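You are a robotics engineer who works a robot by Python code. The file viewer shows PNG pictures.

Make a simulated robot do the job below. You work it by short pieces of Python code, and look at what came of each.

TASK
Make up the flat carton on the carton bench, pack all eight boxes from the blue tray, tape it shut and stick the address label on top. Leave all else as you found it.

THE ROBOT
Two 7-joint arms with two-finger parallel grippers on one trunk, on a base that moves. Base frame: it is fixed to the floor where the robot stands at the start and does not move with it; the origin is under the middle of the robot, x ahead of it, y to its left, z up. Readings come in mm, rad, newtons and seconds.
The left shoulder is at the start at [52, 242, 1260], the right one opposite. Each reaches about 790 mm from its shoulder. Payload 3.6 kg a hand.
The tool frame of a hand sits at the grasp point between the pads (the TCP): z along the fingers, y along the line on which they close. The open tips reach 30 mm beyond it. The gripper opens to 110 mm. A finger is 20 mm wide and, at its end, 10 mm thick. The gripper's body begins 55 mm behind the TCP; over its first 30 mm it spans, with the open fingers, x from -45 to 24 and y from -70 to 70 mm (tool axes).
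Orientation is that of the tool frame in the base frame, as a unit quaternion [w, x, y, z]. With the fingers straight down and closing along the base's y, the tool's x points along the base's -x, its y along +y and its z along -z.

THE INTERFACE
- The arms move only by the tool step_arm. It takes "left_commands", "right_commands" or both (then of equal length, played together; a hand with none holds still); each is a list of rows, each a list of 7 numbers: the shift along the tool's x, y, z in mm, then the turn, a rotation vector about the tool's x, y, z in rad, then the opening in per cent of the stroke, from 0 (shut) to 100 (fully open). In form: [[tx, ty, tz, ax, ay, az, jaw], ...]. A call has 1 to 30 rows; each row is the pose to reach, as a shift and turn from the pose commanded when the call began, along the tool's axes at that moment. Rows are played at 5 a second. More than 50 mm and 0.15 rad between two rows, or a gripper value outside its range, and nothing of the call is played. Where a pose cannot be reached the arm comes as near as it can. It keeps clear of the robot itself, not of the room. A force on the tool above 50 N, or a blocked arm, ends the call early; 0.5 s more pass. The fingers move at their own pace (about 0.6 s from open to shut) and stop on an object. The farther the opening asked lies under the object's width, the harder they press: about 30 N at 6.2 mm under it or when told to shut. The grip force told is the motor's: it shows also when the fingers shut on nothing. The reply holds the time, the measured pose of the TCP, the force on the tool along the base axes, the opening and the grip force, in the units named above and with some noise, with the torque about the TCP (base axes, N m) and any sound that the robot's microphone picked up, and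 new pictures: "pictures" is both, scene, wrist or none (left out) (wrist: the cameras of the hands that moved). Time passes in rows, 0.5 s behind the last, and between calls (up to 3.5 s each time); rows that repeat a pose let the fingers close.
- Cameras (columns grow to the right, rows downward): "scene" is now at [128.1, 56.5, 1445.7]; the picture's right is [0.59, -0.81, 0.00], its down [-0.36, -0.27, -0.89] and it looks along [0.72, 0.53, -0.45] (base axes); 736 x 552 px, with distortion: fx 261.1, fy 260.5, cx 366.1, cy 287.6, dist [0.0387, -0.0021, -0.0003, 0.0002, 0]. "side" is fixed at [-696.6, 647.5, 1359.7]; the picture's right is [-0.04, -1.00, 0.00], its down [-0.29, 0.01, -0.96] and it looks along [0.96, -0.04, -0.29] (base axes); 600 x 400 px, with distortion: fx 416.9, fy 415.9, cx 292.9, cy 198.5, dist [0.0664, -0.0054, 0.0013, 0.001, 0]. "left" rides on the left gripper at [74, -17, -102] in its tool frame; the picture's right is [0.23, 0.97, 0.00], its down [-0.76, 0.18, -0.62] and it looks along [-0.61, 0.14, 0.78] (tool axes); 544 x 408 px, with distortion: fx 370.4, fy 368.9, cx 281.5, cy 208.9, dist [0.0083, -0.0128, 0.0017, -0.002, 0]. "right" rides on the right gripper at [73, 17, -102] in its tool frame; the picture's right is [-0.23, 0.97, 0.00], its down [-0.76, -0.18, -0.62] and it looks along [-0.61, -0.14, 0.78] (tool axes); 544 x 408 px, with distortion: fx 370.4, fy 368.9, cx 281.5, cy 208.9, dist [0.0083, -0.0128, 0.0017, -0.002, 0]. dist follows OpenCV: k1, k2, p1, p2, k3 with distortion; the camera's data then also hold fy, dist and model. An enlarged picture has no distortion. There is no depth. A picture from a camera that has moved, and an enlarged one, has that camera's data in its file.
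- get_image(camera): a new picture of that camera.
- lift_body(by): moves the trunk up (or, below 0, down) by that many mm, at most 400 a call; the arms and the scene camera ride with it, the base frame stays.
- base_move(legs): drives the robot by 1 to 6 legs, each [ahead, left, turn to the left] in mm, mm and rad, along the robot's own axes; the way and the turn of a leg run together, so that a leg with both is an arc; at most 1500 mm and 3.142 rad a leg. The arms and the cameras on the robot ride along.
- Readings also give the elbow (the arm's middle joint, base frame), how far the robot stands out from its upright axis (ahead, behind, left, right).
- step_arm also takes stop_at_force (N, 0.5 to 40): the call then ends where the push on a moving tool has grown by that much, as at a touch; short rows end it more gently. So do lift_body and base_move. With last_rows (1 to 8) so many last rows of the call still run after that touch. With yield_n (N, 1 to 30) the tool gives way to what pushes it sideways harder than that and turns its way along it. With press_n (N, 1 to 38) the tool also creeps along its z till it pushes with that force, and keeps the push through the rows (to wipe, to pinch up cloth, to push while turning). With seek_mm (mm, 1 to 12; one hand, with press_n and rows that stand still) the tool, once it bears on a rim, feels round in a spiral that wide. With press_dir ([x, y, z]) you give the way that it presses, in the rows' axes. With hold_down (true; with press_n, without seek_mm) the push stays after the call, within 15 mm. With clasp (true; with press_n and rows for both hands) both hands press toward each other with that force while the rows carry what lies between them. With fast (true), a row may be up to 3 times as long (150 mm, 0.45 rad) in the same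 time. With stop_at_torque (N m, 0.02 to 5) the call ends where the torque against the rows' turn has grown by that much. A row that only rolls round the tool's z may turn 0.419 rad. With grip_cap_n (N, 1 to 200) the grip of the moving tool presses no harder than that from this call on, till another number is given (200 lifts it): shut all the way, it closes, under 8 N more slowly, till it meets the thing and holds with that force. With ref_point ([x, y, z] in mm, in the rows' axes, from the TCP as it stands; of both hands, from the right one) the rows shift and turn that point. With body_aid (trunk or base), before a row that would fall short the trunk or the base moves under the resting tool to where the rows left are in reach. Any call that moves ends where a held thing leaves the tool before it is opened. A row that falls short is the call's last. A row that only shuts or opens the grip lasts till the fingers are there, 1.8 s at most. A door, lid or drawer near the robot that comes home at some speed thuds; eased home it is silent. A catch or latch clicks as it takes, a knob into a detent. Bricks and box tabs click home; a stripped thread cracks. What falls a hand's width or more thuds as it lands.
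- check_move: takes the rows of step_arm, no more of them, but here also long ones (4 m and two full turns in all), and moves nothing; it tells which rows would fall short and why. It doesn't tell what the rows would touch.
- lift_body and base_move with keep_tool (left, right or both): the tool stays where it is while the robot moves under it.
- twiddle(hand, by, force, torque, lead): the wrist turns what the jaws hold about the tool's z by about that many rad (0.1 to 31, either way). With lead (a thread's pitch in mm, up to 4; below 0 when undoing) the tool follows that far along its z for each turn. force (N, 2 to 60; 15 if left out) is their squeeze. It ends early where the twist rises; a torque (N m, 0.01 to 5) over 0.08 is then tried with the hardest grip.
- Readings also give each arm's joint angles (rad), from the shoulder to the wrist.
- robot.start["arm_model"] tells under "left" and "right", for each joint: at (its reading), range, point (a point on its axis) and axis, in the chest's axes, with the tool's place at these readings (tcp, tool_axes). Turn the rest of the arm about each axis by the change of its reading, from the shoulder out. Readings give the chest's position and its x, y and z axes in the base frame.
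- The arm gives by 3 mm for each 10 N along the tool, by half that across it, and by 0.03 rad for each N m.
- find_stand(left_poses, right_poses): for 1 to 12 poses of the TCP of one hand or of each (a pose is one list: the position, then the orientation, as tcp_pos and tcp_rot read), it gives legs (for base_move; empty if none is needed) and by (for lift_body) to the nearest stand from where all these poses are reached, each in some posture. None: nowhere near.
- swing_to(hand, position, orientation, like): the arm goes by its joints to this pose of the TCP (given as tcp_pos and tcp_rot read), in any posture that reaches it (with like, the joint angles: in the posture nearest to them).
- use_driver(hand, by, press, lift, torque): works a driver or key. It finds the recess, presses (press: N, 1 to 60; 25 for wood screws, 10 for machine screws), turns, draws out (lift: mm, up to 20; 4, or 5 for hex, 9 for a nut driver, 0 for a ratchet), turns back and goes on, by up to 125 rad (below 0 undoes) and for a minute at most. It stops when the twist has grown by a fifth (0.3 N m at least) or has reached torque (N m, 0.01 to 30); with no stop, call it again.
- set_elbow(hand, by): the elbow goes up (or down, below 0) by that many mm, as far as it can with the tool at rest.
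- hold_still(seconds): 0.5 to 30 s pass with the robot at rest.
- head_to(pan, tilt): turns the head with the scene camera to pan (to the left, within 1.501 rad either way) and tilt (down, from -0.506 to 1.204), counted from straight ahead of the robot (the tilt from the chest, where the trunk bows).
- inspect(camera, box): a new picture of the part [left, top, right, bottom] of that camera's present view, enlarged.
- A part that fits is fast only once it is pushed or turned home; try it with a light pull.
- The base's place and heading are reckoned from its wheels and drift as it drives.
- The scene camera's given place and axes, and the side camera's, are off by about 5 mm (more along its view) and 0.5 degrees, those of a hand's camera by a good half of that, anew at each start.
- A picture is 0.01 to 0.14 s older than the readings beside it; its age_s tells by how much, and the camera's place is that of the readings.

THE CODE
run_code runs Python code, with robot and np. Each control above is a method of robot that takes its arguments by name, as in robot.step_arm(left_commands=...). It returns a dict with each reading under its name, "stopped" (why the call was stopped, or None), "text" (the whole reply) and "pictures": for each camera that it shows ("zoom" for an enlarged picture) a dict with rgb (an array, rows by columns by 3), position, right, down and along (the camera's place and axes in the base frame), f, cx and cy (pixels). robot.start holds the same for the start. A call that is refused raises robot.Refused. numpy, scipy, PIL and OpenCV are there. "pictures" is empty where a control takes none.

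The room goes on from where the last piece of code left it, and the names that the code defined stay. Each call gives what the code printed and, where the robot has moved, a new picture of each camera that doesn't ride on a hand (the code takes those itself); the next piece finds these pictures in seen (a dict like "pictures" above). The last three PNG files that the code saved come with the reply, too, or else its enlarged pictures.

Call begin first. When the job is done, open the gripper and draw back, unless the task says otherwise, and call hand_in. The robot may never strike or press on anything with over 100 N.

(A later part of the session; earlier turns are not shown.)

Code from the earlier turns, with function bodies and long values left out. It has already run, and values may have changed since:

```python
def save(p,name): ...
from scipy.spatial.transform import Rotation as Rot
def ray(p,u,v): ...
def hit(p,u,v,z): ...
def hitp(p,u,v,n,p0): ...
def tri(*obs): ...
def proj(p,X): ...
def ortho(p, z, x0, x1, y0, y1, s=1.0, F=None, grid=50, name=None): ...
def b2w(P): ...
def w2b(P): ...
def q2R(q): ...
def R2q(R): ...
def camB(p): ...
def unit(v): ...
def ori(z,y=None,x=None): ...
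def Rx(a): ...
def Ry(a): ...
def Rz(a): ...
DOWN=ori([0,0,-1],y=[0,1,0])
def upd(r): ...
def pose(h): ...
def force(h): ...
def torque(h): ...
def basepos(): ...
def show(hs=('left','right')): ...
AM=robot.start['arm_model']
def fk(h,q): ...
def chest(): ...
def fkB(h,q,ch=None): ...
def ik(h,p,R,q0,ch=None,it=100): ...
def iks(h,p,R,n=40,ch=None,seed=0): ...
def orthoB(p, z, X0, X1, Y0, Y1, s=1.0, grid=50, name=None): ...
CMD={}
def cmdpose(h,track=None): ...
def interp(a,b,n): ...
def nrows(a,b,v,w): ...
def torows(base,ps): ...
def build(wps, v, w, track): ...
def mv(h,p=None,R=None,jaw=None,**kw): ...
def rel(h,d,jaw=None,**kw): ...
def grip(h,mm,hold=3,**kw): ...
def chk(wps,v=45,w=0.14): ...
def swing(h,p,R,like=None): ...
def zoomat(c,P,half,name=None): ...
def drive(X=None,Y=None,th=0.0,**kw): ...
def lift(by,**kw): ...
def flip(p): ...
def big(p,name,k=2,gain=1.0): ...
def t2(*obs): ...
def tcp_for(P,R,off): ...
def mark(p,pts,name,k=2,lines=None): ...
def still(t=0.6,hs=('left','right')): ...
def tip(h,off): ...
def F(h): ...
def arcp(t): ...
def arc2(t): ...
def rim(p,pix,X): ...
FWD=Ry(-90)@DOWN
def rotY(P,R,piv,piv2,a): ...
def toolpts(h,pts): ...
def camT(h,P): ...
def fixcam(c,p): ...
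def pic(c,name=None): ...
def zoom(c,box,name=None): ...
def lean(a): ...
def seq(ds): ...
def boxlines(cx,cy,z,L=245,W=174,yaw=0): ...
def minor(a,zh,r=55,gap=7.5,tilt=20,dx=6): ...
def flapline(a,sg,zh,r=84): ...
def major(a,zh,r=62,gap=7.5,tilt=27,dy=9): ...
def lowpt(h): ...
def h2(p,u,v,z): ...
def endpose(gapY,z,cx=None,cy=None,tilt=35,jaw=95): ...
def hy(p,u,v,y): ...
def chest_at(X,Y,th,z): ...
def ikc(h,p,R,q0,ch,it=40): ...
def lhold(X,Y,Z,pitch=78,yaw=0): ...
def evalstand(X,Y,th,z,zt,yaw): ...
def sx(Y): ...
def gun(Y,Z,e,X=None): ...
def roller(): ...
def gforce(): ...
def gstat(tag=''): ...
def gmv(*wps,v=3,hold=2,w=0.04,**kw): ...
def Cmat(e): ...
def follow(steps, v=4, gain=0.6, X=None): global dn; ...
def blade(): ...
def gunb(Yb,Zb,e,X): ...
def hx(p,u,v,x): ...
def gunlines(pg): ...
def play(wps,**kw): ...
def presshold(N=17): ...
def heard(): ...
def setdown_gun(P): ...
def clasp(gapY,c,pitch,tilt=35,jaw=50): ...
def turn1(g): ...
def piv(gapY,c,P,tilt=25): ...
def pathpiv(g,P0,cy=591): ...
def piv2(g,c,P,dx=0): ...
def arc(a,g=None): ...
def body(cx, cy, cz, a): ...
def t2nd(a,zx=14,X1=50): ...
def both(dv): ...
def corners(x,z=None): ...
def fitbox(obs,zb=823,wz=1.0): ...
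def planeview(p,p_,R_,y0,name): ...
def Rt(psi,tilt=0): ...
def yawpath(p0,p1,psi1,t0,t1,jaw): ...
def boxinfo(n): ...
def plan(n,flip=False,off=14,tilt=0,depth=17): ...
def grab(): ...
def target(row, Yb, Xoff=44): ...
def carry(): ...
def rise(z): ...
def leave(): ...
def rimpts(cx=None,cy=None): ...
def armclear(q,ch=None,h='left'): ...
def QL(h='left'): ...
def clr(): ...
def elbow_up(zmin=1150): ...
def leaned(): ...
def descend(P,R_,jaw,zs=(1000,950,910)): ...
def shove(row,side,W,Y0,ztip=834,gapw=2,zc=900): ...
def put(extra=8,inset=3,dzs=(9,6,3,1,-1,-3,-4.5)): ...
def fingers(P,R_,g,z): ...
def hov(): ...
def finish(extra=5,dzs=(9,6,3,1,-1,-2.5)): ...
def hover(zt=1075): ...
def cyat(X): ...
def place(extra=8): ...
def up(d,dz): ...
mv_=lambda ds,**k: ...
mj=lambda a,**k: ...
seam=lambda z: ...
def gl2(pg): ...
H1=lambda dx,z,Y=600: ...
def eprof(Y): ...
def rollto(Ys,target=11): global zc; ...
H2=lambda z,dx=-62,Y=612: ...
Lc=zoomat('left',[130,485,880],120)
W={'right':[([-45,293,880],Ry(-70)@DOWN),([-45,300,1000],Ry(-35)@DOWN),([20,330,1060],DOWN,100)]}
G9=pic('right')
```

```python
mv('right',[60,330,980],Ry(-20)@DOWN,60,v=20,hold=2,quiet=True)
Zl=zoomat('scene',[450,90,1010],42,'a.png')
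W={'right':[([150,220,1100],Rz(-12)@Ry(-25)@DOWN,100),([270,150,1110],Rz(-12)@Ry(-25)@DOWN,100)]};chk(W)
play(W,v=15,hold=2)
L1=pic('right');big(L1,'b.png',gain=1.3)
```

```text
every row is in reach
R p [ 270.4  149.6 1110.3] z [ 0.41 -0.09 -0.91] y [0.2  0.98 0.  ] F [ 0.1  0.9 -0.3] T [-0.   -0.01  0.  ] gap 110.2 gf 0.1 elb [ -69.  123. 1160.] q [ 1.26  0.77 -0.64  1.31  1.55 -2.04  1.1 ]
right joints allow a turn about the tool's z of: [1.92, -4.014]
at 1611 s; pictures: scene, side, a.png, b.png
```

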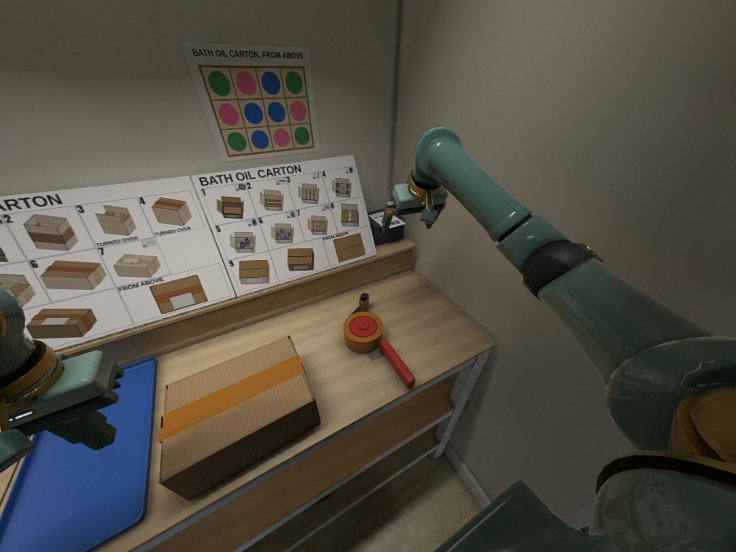

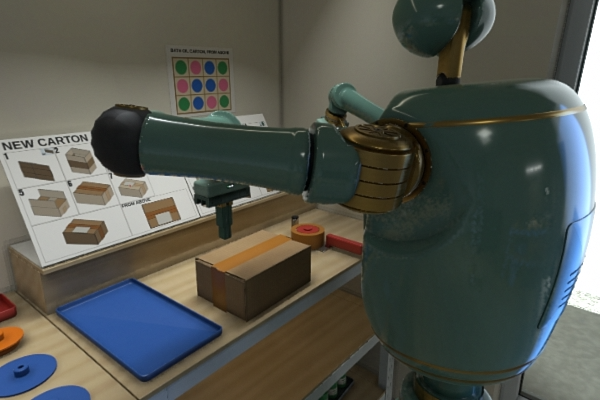

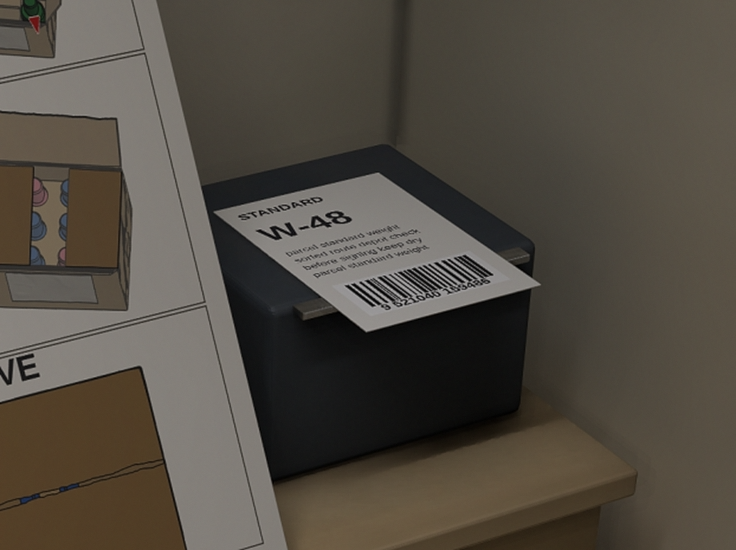

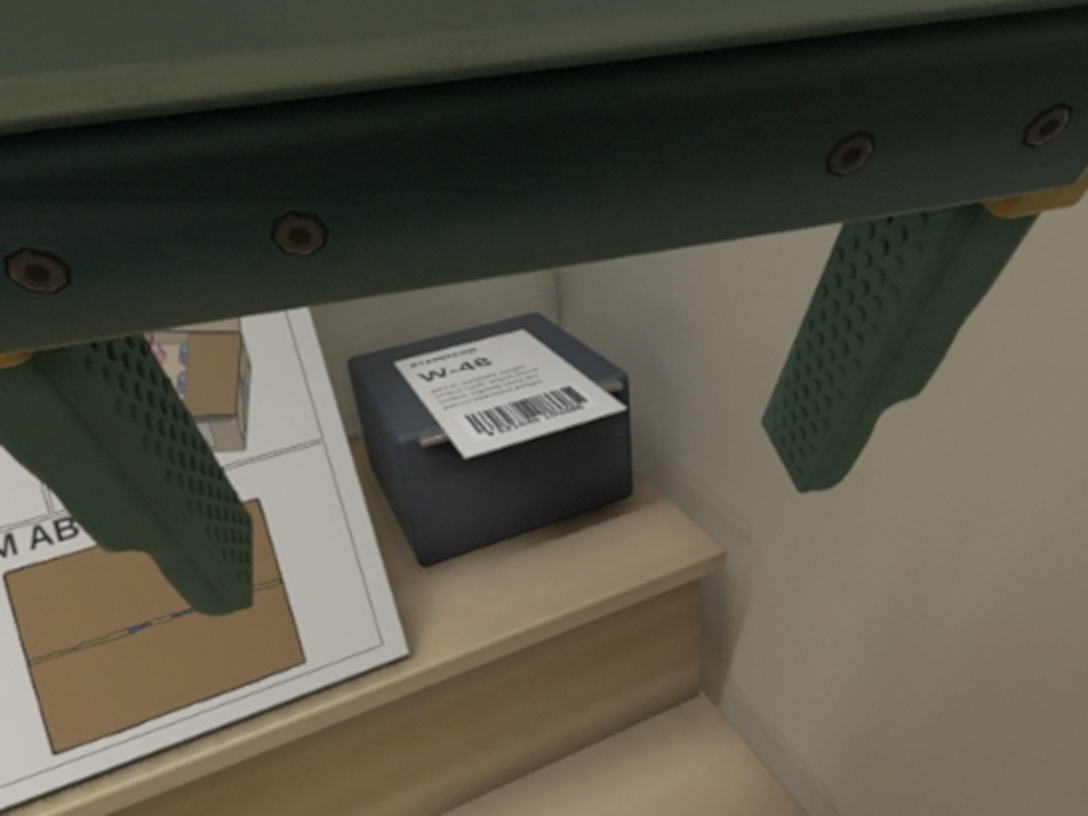

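```python
L1z=zoom('right',[160,140,340,275],None)
W={'right':[([330,215,1075],Rz(-35)@Ry(-35)@DOWN,100)]};chk(W)
play(W,v=12,hold=3)
L2=pic('right');big(L2,'b.png',gain=1.3);big(L1z,'a.png',gain=1.3)
print(t2((L1,465,459),(Zl,366*2+.5,332*2+.5)),t2((L1,627,409),(Zl,540*2+.5,286*2+.5)),t2((L1,395,361),(Zl,214*2+.5,210*2+.5)),t2((L1,525,330),(Zl,381*2+.5,173*2+.5)))
```

```text
every row is in reach
R p [ 329.4  215.9 1072.5] z [ 0.46 -0.33 -0.82] y [ 0.57  0.82 -0.01] F [-0.1  0.4  0.1] T [-0.01 -0.04  0.03] gap 110.2 gf 0.1 elb [ -26.  195. 1146.] q [ 1.29  0.52 -0.79  1.16  1.1  -1.9   1.54]
right joints allow a turn about the tool's z of: [2.618, -4.538]
(array([ 392.14,  129.63, 1025.72]), [2.0, 2.0]) (array([ 376.69,   68.39, 1035.42]), [2.2, 2.2]) (array([ 501.72,  128.49, 1025.55]), [1.3, 1.3]) (array([ 487.65,   63.01, 1031.26]), [0.8, 0.8])
at 1613 s; pictures: scene, side, b.png, a.png
```

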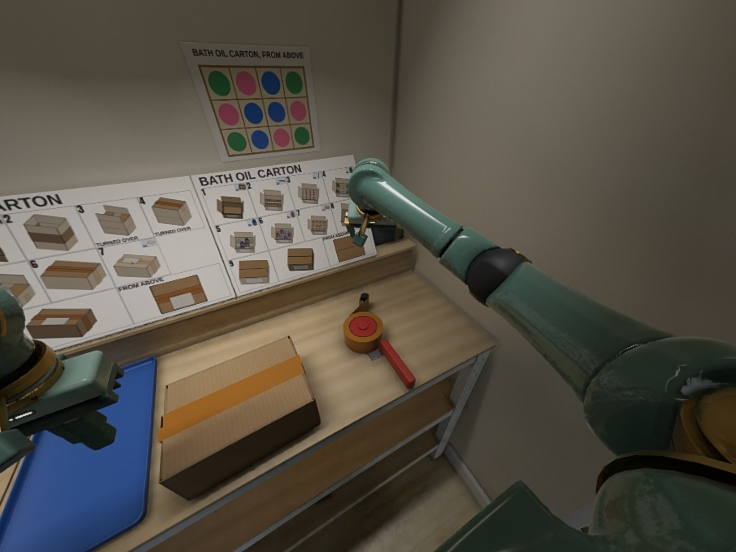

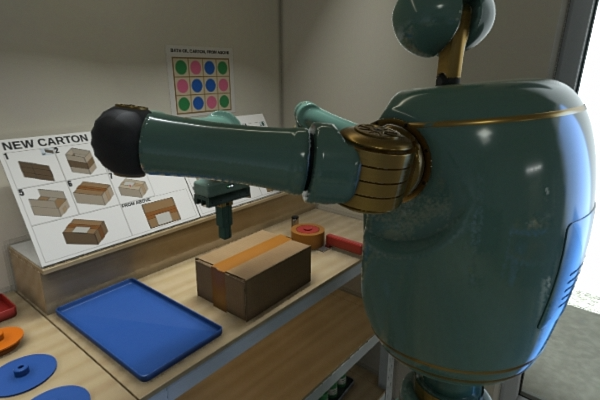

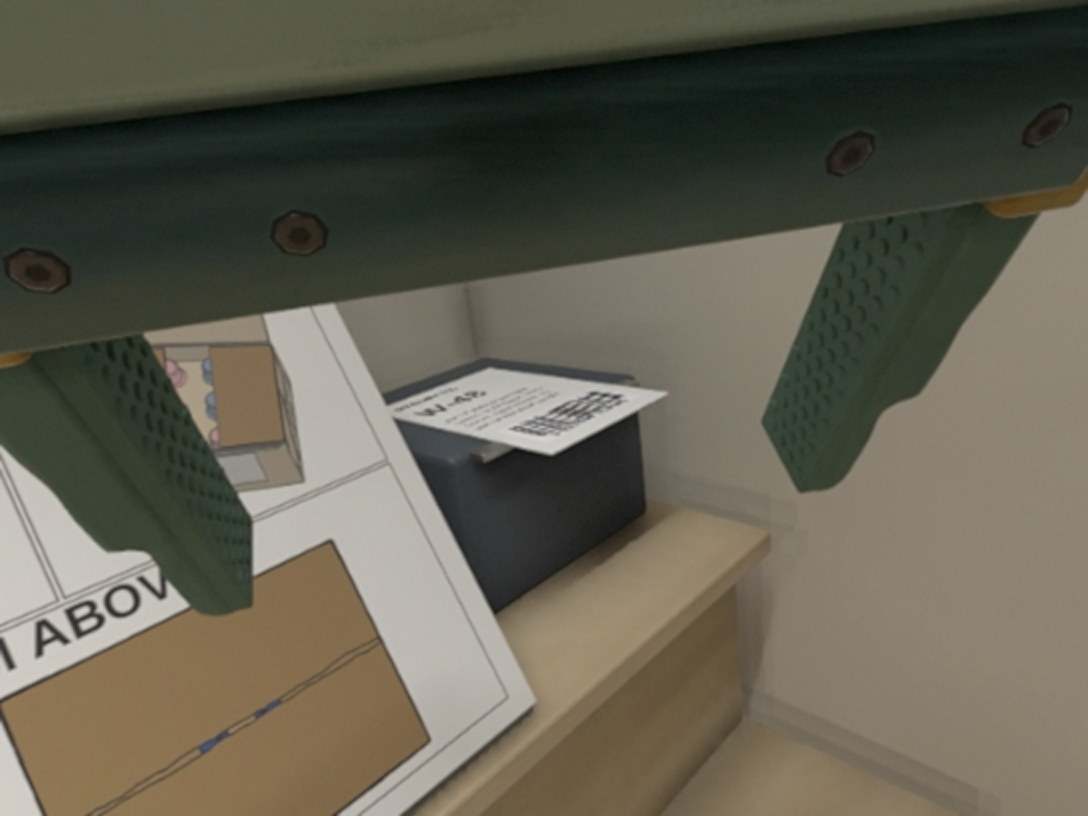

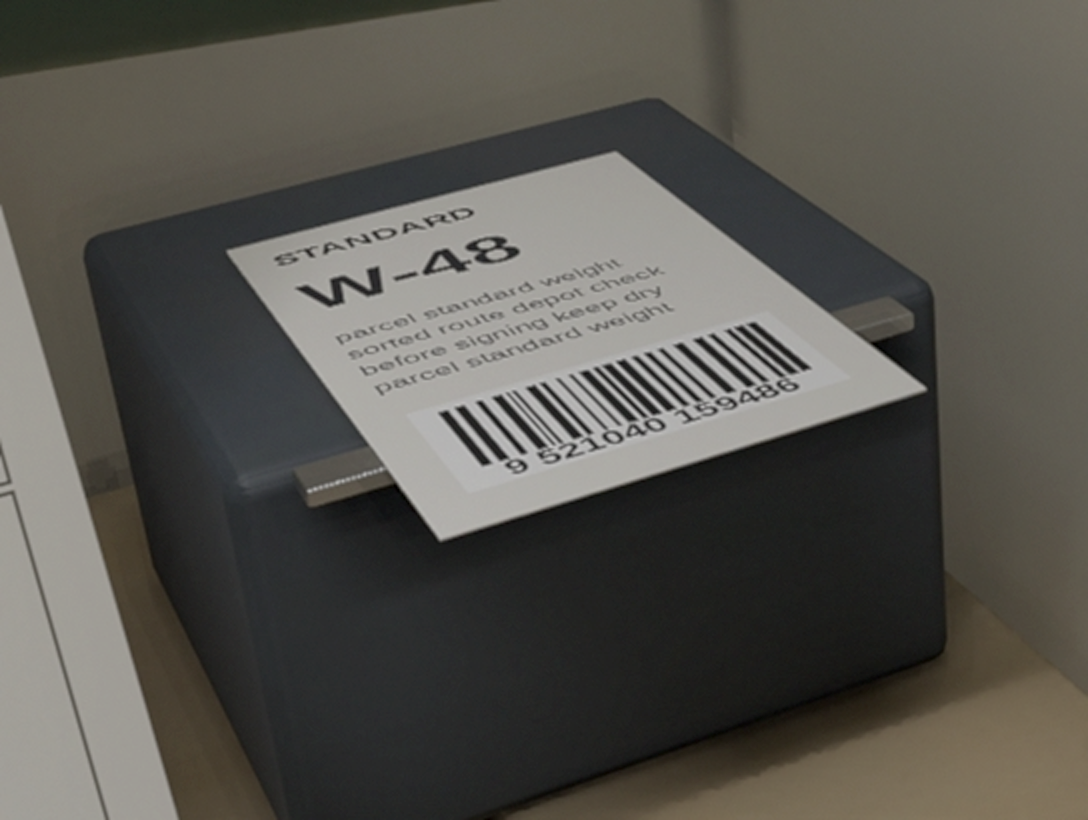

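```python
NLc=t2((L1z,441,541),(L2,552,455));NRc=t2((L1z,927,390),(L2,668,393));FRc=t2((L1z,617,151),(L2,491,368));bar=t2((L1z,305,492),(L2,484,459))
print(NLc,NRc,FRc,bar)
zl=(NLc[0][2]+NRc[0][2])/2
print([h2(L1z,*uv,zl).round(1) for uv in((441,541),(927,390),(617,151),(227,250),(305,490),(913,315),(240,482),(930,290))])
print('board corner',t2((L1,409,655),(L2,535,707)),'riser corner',t2((L1,724,552),(L2,769,535)),'riser foot',t2((L1,699,692),(L2,742,718)),'disp foot',t2((L1,632,495),(L2,646,515)))
```

```text
(array([ 417.03,  123.17, 1012.87]), [0.5, 0.5]) (array([ 418.15,   45.87, 1012.74]), [0.5, 0.5]) (array([ 530.3 ,   46.88, 1014.  ]), [0.9, 0.9]) (array([ 441.51,  135.37, 1011.74]), [1.1, 1.1])
[array([ 418.1,  123. , 1012.8]), array([ 418.9,   45.6, 1012.8]), array([ 535.4,   45.1, 1012.8]), array([ 535.1,  122.7, 1012.8]), array([ 442.4,  135.3, 1012.8]), array([ 441.8,   34.6, 1012.8]), array([ 450.1,  143. , 1012.8]), array([ 448.1,   27.7, 1012.8])]
board corner (array([398.74, 165.19, 938.44]), [0.4, 0.4]) riser corner (array([392.52,   9.31, 933.21]), [0.8, 0.8]) riser foot (array([412.98,   7.46, 814.78]), [1.1, 1.1]) disp foot (array([453.16,  23.72, 935.23]), [1.3, 1.3])
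at 1613 s; pictures: none, as the robot has not moved
```

```python
LC=np.array([476.8,84.1,1012.8])
def Rlab(yaw): 
    a=np.radians(yaw);return ori([np.cos(a),np.sin(a),0],y=[0,0,1])
RL0=Rlab(-40);T0=np.array([431.5,110,1012.8]);P0=T0-30*RL0[:,2]
print(RL0.round(2),P0)
def labplace(C,yaw,tilt,dz=0):
    # C: place of the label's centre when flat; tilt about its far edge
    Q=Rz(yaw);far=np.array(C,float)+Q@[58.5,0,0]+[0,0,dz];Qt=Q@Ry(tilt)
    return far+Qt@(Pg-(LC+[58.5,0,0])),Qt@Rg_
Pg,Rg_=P0,RL0
PP=labplace([86.5,624,924.5],92.3,7.5);print(PP[0],PP[1].round(2))
for cz in(1243,1170):
    ch=chest_at(-349,571,0,cz)
    print(cz,[(round(m,2),q.round(1),pts[3].round()) for m,q,pts in iks('right',P0,RL0,30,ch)[:4]])
for bx in(-400,-470):
    ch=chest_at(bx,571,0,1170)
    print(bx,[(round(m,2),q.round(1),pts[3].round()) for m,q,pts in iks('right',*PP,30,ch)[:4]])
```

```text
[[ 0.64  0.    0.77]
 [ 0.77  0.   -0.64]
 [-0.    1.    0.  ]] [ 408.52  129.28 1012.8 ]
[ 44.05 555.04 941.05] [[-0.79 -0.01  0.61]
 [ 0.61  0.13  0.78]
 [-0.08  0.99 -0.1 ]]
1243 []
1170 [(0.7, array([ 1. ,  0.3, -0.3,  0.9,  1.9,  0.9, -0.5]), array([-26., 247., 990.])), (0.48, array([ 1.7,  0.5, -2.1,  0.9,  0.4, -1.3, -2.2]), array([   8.,  189., 1135.])), (0.46, array([ 1.4,  0.6, -1.5,  0.9,  0. , -1.3, -2.5]), array([  -9.,  179., 1081.])), (0.43, array([ 1.4,  0.6, -1.3,  0.9,  2.4,  1.2, -0.1]), array([ -12.,  181., 1071.]))]
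-400 [(0.35, array([ 0.2,  0.3, -0.5,  2.2,  0.9, -0.7,  1.2]), array([-294.,  246.,  866.])), (0.35, array([ 0.5,  0.7, -0.9,  2.2,  0.2, -0.4,  2.1]), array([-219.,  159.,  925.])), (0.34, array([ 0.5,  0.7, -1. ,  2.2,  0.2, -0.4,  2.2]), array([-215.,  156.,  928.])), (0.21, array([ 1.7,  0.6, -2.4,  2.2,  1.9,  1.1,  0.3]), array([ -47.,  181., 1140.]))]
-470 [(0.57, array([ 0.4,  0.4, -0.6,  1.9,  1. , -0.6,  1.2]), array([-292.,  233.,  886.])), (0.57, array([ 0.7,  0.6, -1. ,  1.9,  0.3, -0.3,  2.1]), array([-238.,  169.,  946.])), (0.39, array([ 0.5,  0.5, -0.7,  1.9, -2.5,  0.4, -1.9]), array([-273.,  206.,  904.])), (0.39, array([ 0.9,  0.7, -1.2,  1.9, -0.1, -0.3,  2.6]), array([-217.,  156.,  972.]))]
at 1613 s; pictures: none, as the robot has not moved
```

```python
def track_ik(h,q,wps,ch,n=8):
    ms=[];p,R_,_,_=fkB(h,q,ch);mn=1e9;E=0;jump=0
    from scipy.spatial.transform import Slerp
    for P,RR in wps:
        sl=Slerp([0,1],Rot.from_matrix([R_,RR]))
        for k in range(1,n+1):
            q2,e,pts=ik(h,p+(np.array(P)-p)*k/n,sl(k/n).as_matrix(),q,ch,60);jump=max(jump,np.abs(q2-q).max());q=q2;E=max(E,e);mn=min(mn,pts[3:,1].min())
        lim=np.array(AM[h]['range']);ms.append(round(float(np.minimum(q-lim[:,0],lim[:,1]-q).min()),2));p,R_=np.array(P,float),RR
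    return q,ms,round(E,3),round(jump,2),round(mn)
ch=chest_at(-349,571,0,1170);sols=iks('right',P0,RL0,60,ch)
for m,q,pts in sols[:12]:
    q1,ms,E,j,mn=track_ik('right',q,[(P0-RL0[:,2]*140+[0,0,25],RL0)],ch)
    ch2=chest_at(-470,571,0,1170);pp_=fkB('right',q1,ch2)[0]
    q2,ms2,E2,j2,mn2=track_ik('right',q1,[([120,330,1030],Rlab(0)),([50,480,1010],Rlab(45)),PP],ch2)
    print(round(m,2),q.round(1),ms,E,mn,'|',q2.round(1),ms2,E2,j2,mn2,fkB('right',q2,ch2)[2][3].round())
```

```text
0.7 [ 1.   0.3 -0.3  0.9  1.9  0.9 -0.5] [0.64] 0.0 227 | [ 0.9  0.7 -1.2  1.9  2.8  0.3 -0.6] [0.31, 0.03, 0.05] 0.002 0.12 108 [-214.  154.  977.]
0.66 [ 1.6  0.6 -1.9  0.9  0.3 -1.3 -2.3] [0.79] 0.0 134 | [ 1.7  0.6 -2.2  1.9 -0.7 -0.8 -2.2] [0.41, 0.39, 0.37] 0.001 0.11 91 [-122.  175. 1127.]
0.48 [ 1.7  0.5 -2.1  0.9  0.4 -1.3 -2.2] [0.65] 0.0 140 | [ 1.8  0.5 -2.4  1.9 -0.7 -1.  -2. ] [0.36, 0.2, 0.2] 0.001 0.11 102 [-107.  198. 1158.]
0.46 [ 1.4  0.6 -1.5  0.9  0.  -1.3 -2.5] [0.5] 0.0 138 | [ 1.3  0.7 -1.8  1.9 -0.7 -0.5 -2.6] [0.41, 0.39, 0.39] 0.001 0.11 81 [-160.  148. 1057.]
0.43 [ 1.4  0.6 -1.3  0.9  2.4  1.2 -0.1] [0.65] 0.0 134 | [ 1.2  0.7 -1.6  1.9  2.2  0.5  0.1] [0.41, 0.4, 0.57] 0.001 0.11 81 [-172.  146. 1039.]
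0.3 [ 1.1 -0.1  0.6  0.9  1.4  0.4 -0.6] [0.03] 0.002 227 | [ 0.9  0.7 -1.2  1.9  2.8  0.3 -0.6] [0.03, 0.03, 0.05] 0.002 0.22 108 [-214.  154.  977.]
0.25 [ 1.5  0.6 -1.7  0.9  2.6  1.3 -0. ] [0.48] 0.0 137 | [ 1.5  0.7 -2.   1.9  2.   0.7  0.4] [0.41, 0.39, 0.57] 0.001 0.1 86 [-140.  158. 1092.]
0.22 [ 1.1 -0.1  0.7  0.9 -1.7 -0.3  2.8] [0.03] 0.002 227 | [ 0.5  0.5 -0.7  1.9  0.9 -0.5  1.4] [0.41, 0.39, 0.57] 0.001 0.2 180 [-276.  209.  901.]
0.22 [ 1.1 -0.1  0.5  0.9 -1.5 -0.4  2.8] [0.03] 0.002 227 | [ 0.5  0.5 -0.7  1.9  0.9 -0.5  1.4] [0.41, 0.39, 0.57] 0.001 0.2 180 [-276.  209.  901.]
0.21 [ 1.8 -0.2  2.3  0.9 -2.1  0.7  1.2] [0.03] 0.55 227 | [ 0.2 -0.4  0.1  1.9 -2.7  1.5  3. ] [0.03, 0.03, 0.03] 2.083 2.12 202 [-345.  440.  877.]
0.21 [ 1.1 -0.2  0.8  0.9  1.1  0.3 -0.4] [0.03] 1.145 124 | [ 0.5  0.5 -0.7  1.9  0.9 -0.5  1.4] [0.41, 0.39, 0.57] 0.001 0.2 180 [-276.  209.  901.]
0.2 [ 1.1 -0.2  0.8  0.9 -1.8 -0.3  2.8] [0.03] 0.019 227 | [ 0.5  0.5 -0.7  1.9  0.9 -0.5  1.4] [0.41, 0.39, 0.57] 0.001 0.2 180 [-276.  209.  901.]
at 1613 s; pictures: none, as the robot has not moved
```

```python
mv('right',[230,290,1140],Rz(-15)@Ry(-70)@DOWN,25,v=15,w=0.1,quiet=True)
lift(-72)
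Rs=Rz(-20)@FWD;Pr=np.array([270,270,1060.])
W={'right':[(Pr,Rs@Rz(-a),25) for a in range(0,271,45)]}
print(W['right'][-1][1].round(2))
play(W,v=15,w=0.14,hold=1)
W={'right':[(P0-RL0[:,2]*70,RL0,25)]};chk({'right':W['right']+[(P0,RL0,25)]})
```

```text
chest [-290.38  570.6  1164.9 ] None
[[ 0.34  0.    0.94]
 [ 0.94 -0.   -0.34]
 [ 0.    1.   -0.  ]]
R p [ 269.2  268.3 1058.4] z [ 0.94 -0.34  0.  ] y [0. 0. 1.] F [-0.7 -0.7 -0.7] T [ 0.03  0.03 -0.02] gap 28.0 gf 0.1 elb [ -60.   99. 1126.] q [ 1.6   0.92 -1.75  1.99  0.32 -1.75 -2.37]
right joints allow a turn about the tool's z of: [6.283, -1.222]
every row is in reach
at 1626 s; pictures: scene, side
```

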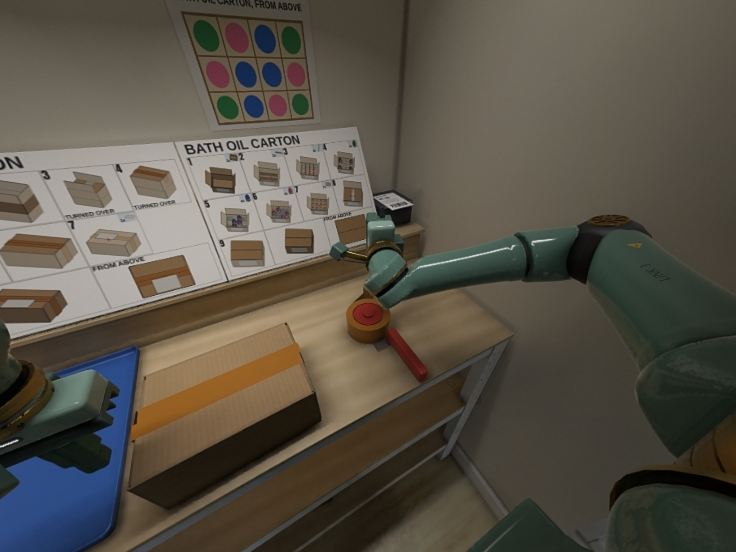

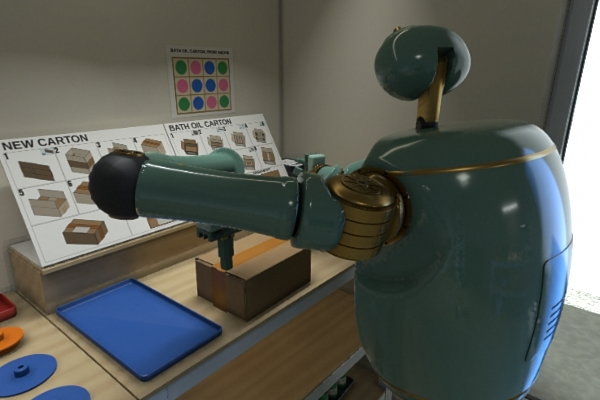

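```python
Pa=P0-RL0[:,2]*70
q1,ms,E,j,mn=track_ik('right',QL('right'),[([330,240,1030],Rlab(-35)),(Pa,RL0),(P0,RL0)],chest());print(q1.round(1),ms,E,j,mn)
if mn>85:
    play({'right':[([330,240,1030],Rlab(-35),25),(Pa,RL0,25)]},v=10,w=0.08,hold=1,quiet=True)
    mv('right',Pa,RL0,25,v=4,hold=3)
    L3=pic('right')
    lab=[LC+[a*58.5,b*38.7,0] for a,b in((1,1),(1,-1),(-1,-1),(-1,1),(1,1))]
    mark(L3,None,'a.png',lines=[lab])
```

```text
[ 1.6  0.6 -1.8  1.   0.3 -1.3 -2.4] [0.69, 0.69, 0.62] 0.002 0.06 103
R p [ 354.4  172.8 1014.1] z [ 0.76 -0.65  0.  ] y [-0.  0.  1.] F [ 0.1 -0.4  0.6] T [0.01 0.01 0.  ] gap 28.0 gf 0.1 elb [ -21.  149. 1108.] q [ 1.54  0.71 -1.74  1.36  0.36 -1.67 -2.31]
right joints allow a turn about the tool's z of: [6.283, -1.047]
at 1630 s; pictures: scene, side, a.png
```

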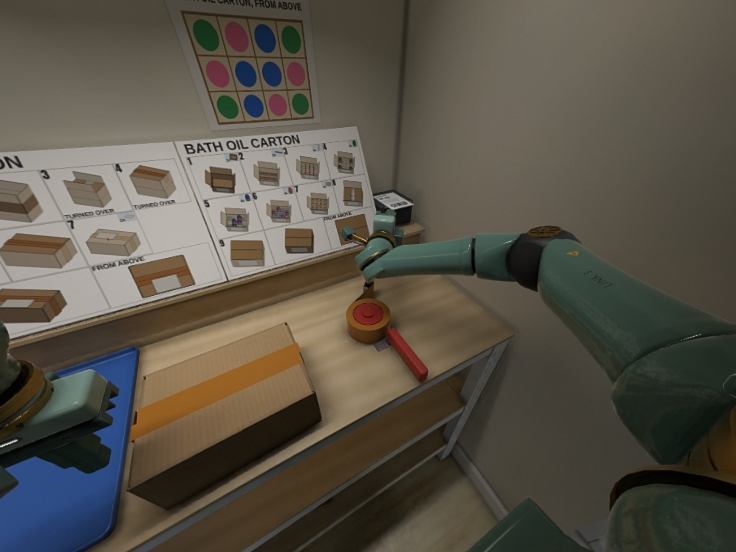

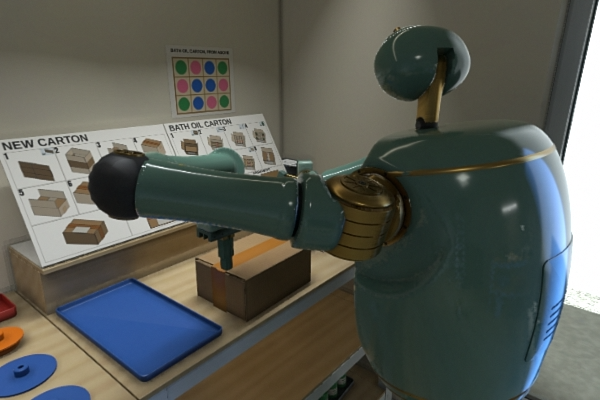

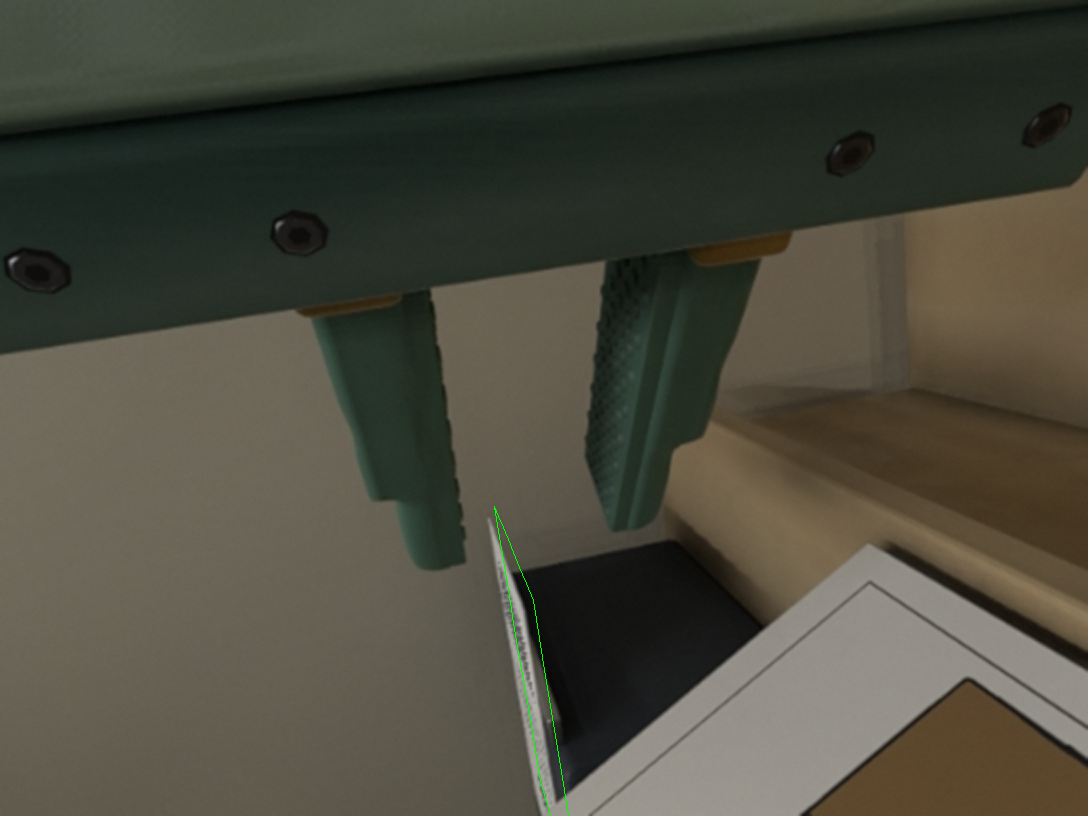

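```python
L3z=zoom('right',[190,0,350,170]) if False else zoomat('right',[425,100,1014],80)
mark(L3z,None,'a.png',lines=[lab]);big(L3z,'b.png',gain=1.6)
```

```text
at 1630 s; pictures: a.png, b.png
```

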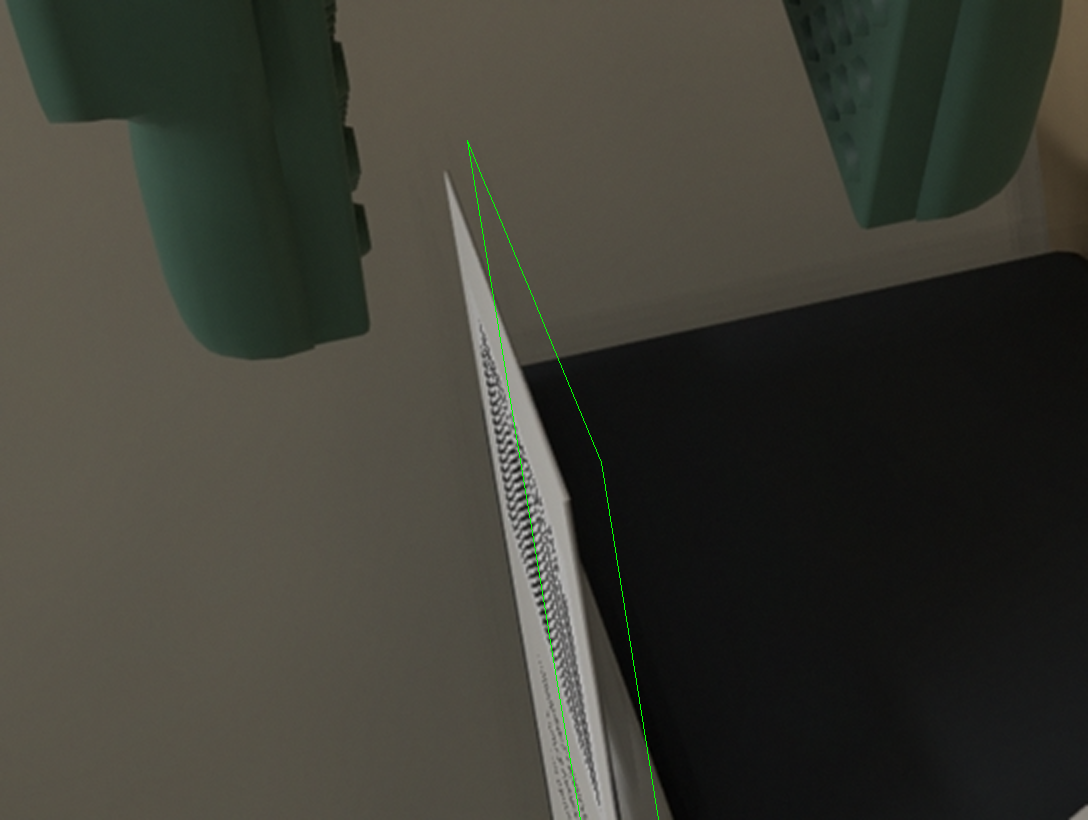

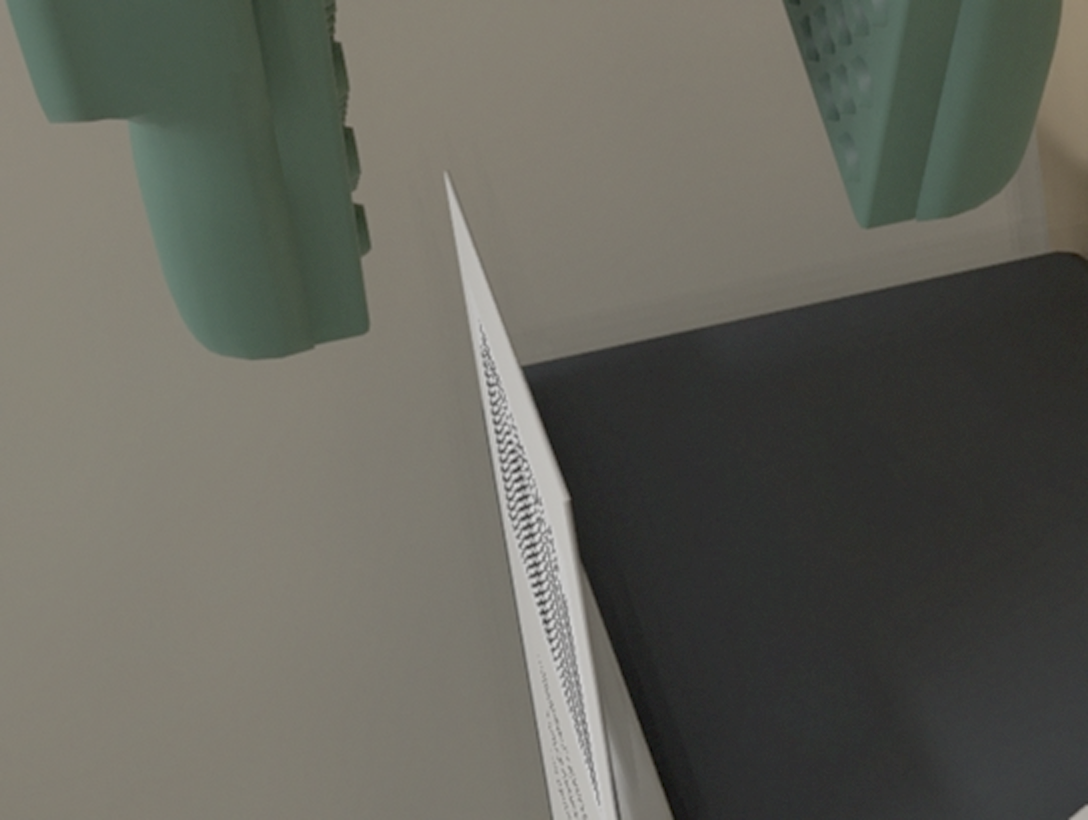

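```python
a=hy(L3z,568,498,123);b=hy(L3z,446,172,45.6);print(a,b)
LC=np.array([(a[0]+b[0])/2+58.5,84.1,a[2]]);print(LC)
P0=np.array([min(LC[0]-58.5+13.3,434),110,LC[2]])-30*RL0[:,2]
mv('right',P0-RL0[:,2]*35,RL0,22,v=6,hold=2,quiet=True)
r=mv('right',P0,RL0,22,v=4,hold=3,stop_at_force=2.5)
L4=zoomat('right',[428,112,1015],70);big(L4,'a.png',gain=1.5)
Zl=zoomat('scene',[440,100,1010],35,'b.png')
```

```text
[ 420.54  123.   1015.81] [ 421.34   45.6  1015.59]
[ 479.44   84.1  1015.81]
R p [ 409.8  127.8 1016.3] z [ 0.77 -0.64 -0.01] y [ 0.01 -0.01  1.  ] F [-0.7 -0.1  0.6] T [-0.01 -0.02 -0.01] gap 25.4 gf 0.1 elb [  -2.  175. 1114.] q [ 1.58  0.59 -1.81  0.96  0.26 -1.29 -2.4 ]
right joints allow a turn about the tool's z of: [6.283, -0.873]
at 1635 s; pictures: scene, side, a.png, b.png
```

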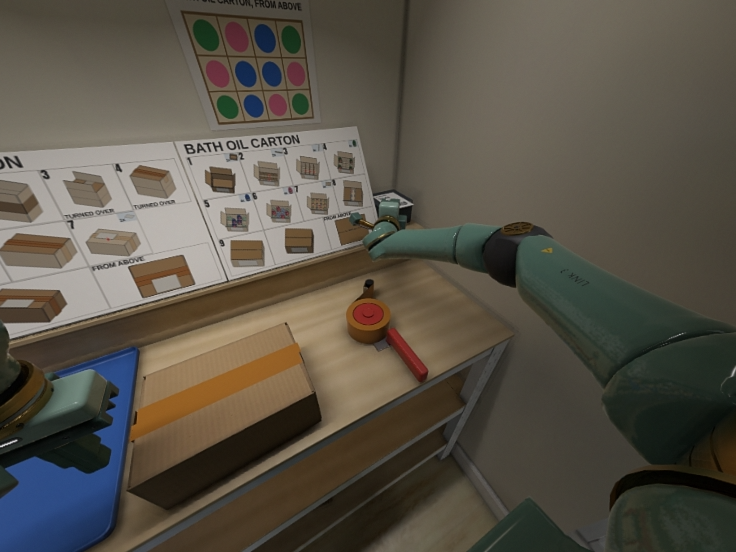

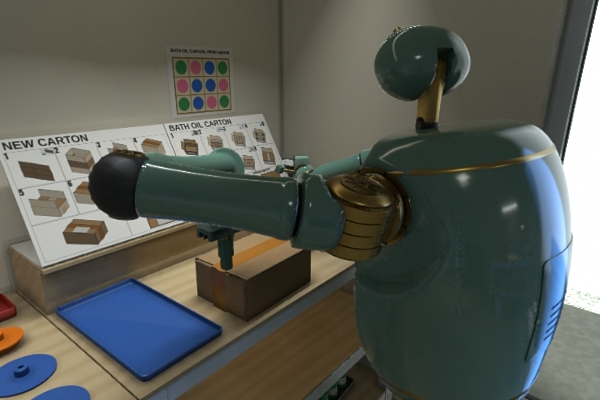

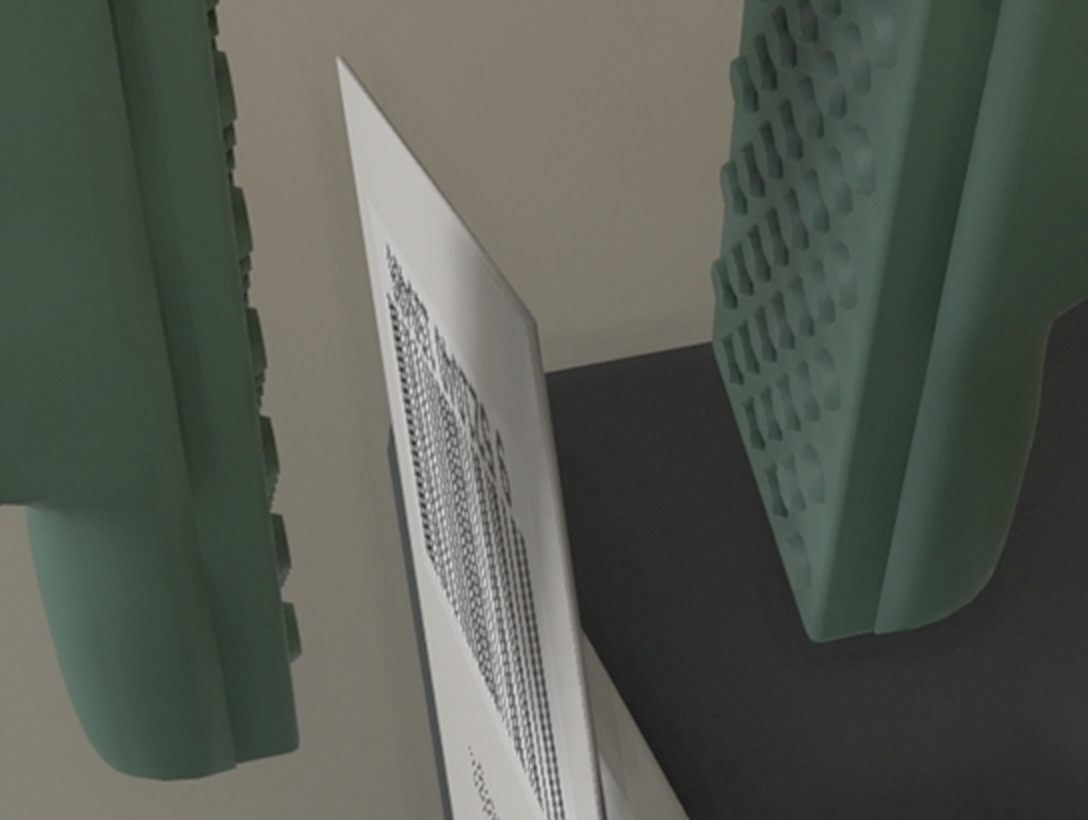

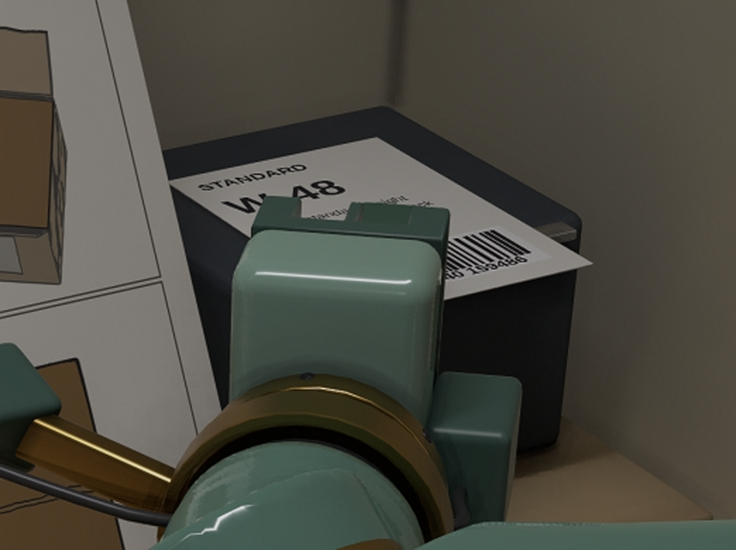

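```python
a=hy(L4,533,322,123);b=hy(L4,339,58,45.6);print(a,b,pose('right')[0])
zc_=a[2]-0.3
CMD['right']=(np.r_[pose('right')[0][:2],zc_],RL0)
rel('right',[0,0,0],track=True,hold=2,quiet=True)
grip('right',7,hold=4,track=True)
grip('right',0,hold=5,track=True)
Pg,Rg_=pose('right');LC=np.array([(a[0]+b[0])/2+58.5,84.1,Pg[2]]);print(Pg,LC)
for d in([0,0,2],[0,0,2],[-2,0,2],[-4,0,3]):
    rel('right',d,v=2,track=True,hold=2,quiet=True);print(pose('right')[0].round(1),F('right').round(1),torque('right'),heard())
    if np.linalg.norm(F('right'))>6: break
L5=pic('right');big(L5,'a.png',gain=1.4)
Zl=zoomat('scene',[440,100,1010],35,'b.png')
```

```text
[ 419.27  123.   1016.88] [ 419.55   45.6  1016.67] [ 409.77  127.75 1016.3 ]
R p [ 409.5  128.  1016.6] z [ 0.77 -0.64 -0.01] y [ 0.01 -0.01  1.  ] F [0.  0.1 0.7] T [-0.01  0.04  0.01] gap 6.6 gf 0.1 elb [  -2.  175. 1112.] q [ 1.58  0.59 -1.81  0.96  0.27 -1.29 -2.4 ]
right joints allow a turn about the tool's z of: [6.283, -0.873]
R p [ 410.1  128.1 1016.8] z [ 0.77 -0.64 -0.01] y [ 0.01 -0.01  1.  ] F [-0.1 -0.4 -0.2] T [ 0.01 -0.01  0.  ] gap 0.0 gf 28.9 elb [  -1.  178. 1113.] q [ 1.58  0.59 -1.81  0.96  0.27 -1.29 -2.4 ]
right joints allow a turn about the tool's z of: [6.283, -0.873]
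[ 410.14  128.09 1016.8 ] [ 477.91   84.1  1016.8 ]
[ 410.1  128.4 1017.3] [0.2 0.6 0.2] [ 0.04 -0.01 -0.01] []
[ 410.9  128.  1020.5] [-0.1  0.  -1.3] [-0.01  0.01 -0.02] []
[ 408.2  127.  1022.6] [ 1.5 -1.2  0. ] [ 0.02 -0.01  0.03] []
[ 404.9  125.7 1025.6] [-0.2 -0.6 -0.6] [ 0.02 -0.02 -0.01] []
at 1642 s; pictures: scene, side, a.png, b.png
```

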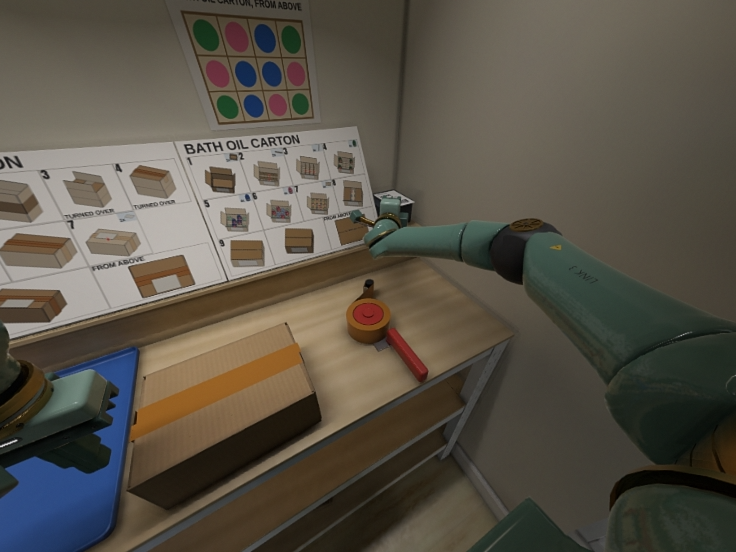

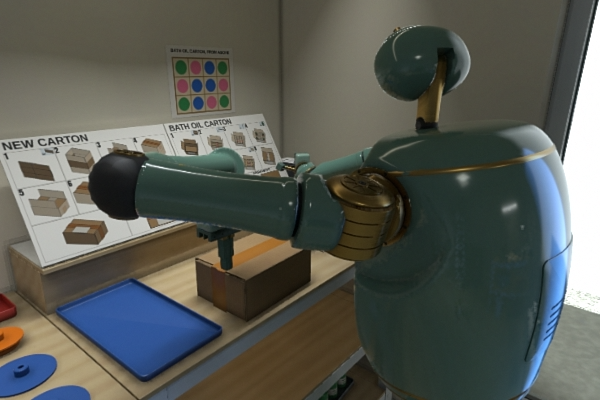

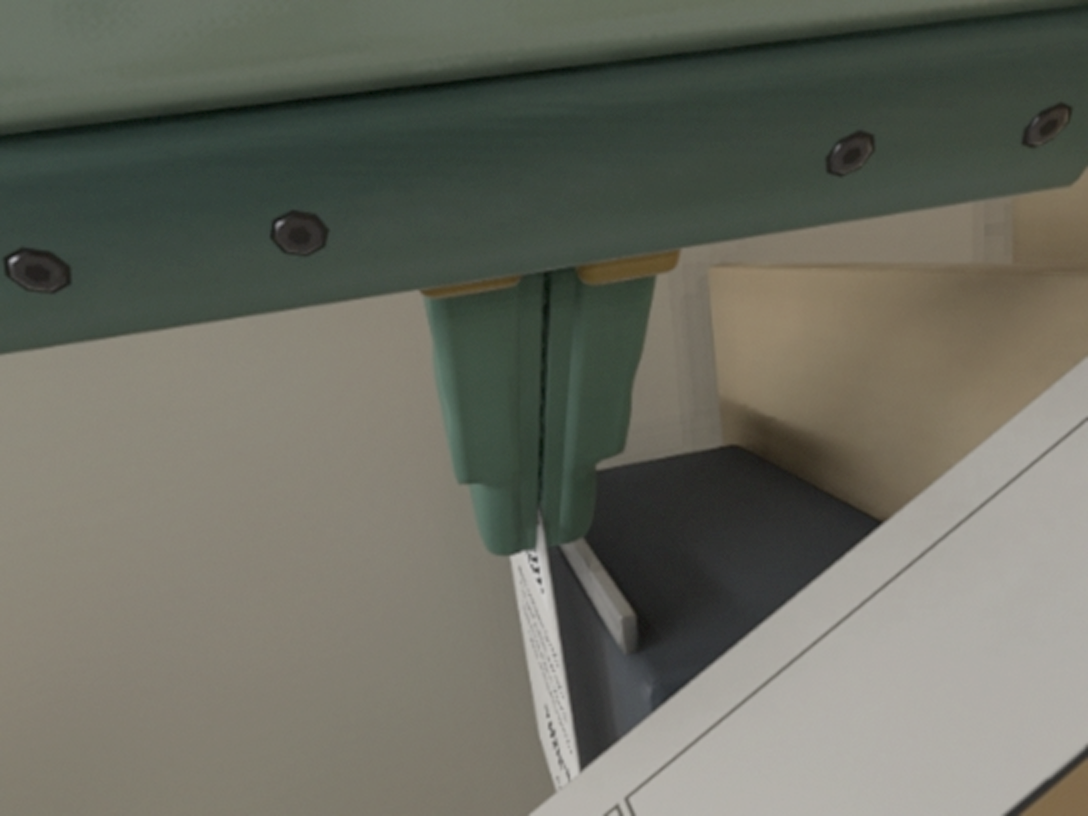

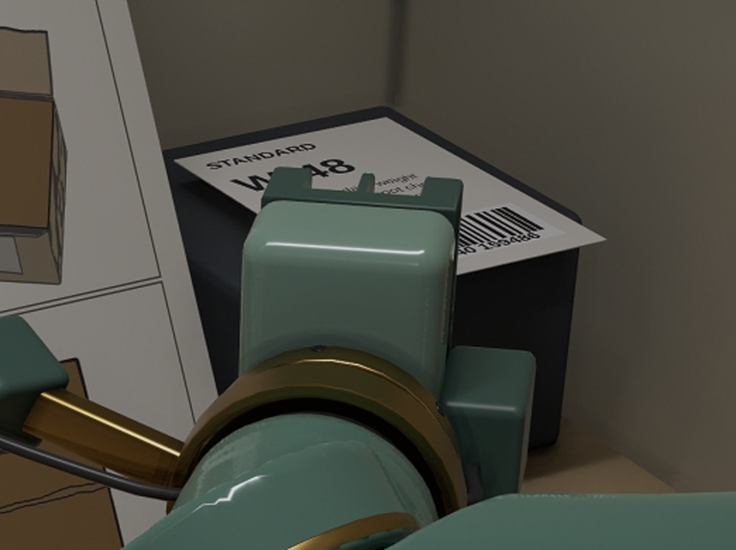

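```python
wp=[([345,148,1035],RL0),([290,190,1045],RL0)]
q1,ms,E,j,mn=track_ik('right',QL('right'),wp,chest());print(q1.round(1),ms,E,j,mn)
assert mn>80
play({'right':[(p,R_,0) for p,R_ in wp]},v=10,hold=1)
drive(-470,620,th=None);show()
upd(robot.head_to(pan=0,tilt=0.8))
wp=[([120,380,1040],Rlab(0)),([60,500,1020],Rlab(40)),labplace([86.5,624,924.5],92.3,3,55)]
q1,ms,E,j,mn=track_ik('right',QL('right'),wp+[labplace([86.5,624,924.5],92.3,7.5)],chest());print(q1.round(1),ms,E,j,mn)
chk({'right':[(p,R_,0) for p,R_ in wp+[labplace([86.5,624,924.5],92.3,7.5)]]})
```

```text
[ 1.5  0.9 -1.7  1.7  0.5 -2.  -2.3] [0.65, 0.72] 0.002 0.06 109
R p [ 289.4  190.8 1043.7] z [ 0.77 -0.64  0.  ] y [-0.  0.  1.] F [ 1.2 -0.1 -0.8] T [-0.03 -0.01 -0.01] gap 0.0 gf 28.3 elb [ -53.  109. 1116.] q [ 1.54  0.87 -1.68  1.75  0.46 -1.96 -2.28]
right joints allow a turn about the tool's z of: [6.283, -1.222]
base [-475.84  616.68   -0.  ] None
L p [-51.8 809.7 978.4] z [-0.  0. -1.] y [0. 1. 0.] F [-0.8  0.1  0.5] T [-0.   -0.01 -0.03] gap 0.0 gf 23.3 elb [-166. 1073. 1213.] q [ 2.    0.83 -1.85  2.11  2.19 -1.69  1.76]
R p [ 162.9  239.3 1044.4] z [ 0.77 -0.64  0.01] y [-0.01  0.    1.  ] F [-0.4 -0.3 -0.7] T [-0.01  0.02 -0.04] gap 0.0 gf 28.3 elb [-177.  156. 1113.] q [ 1.54  0.87 -1.68  1.75  0.47 -1.96 -2.27]
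[ 1.6  0.8 -2.1  2.  -0.9 -0.6 -2.2] [0.4, 0.38, 0.48, 0.49] 0.001 0.11 132
every row is in reach
at 1648 s; pictures: scene, side
```

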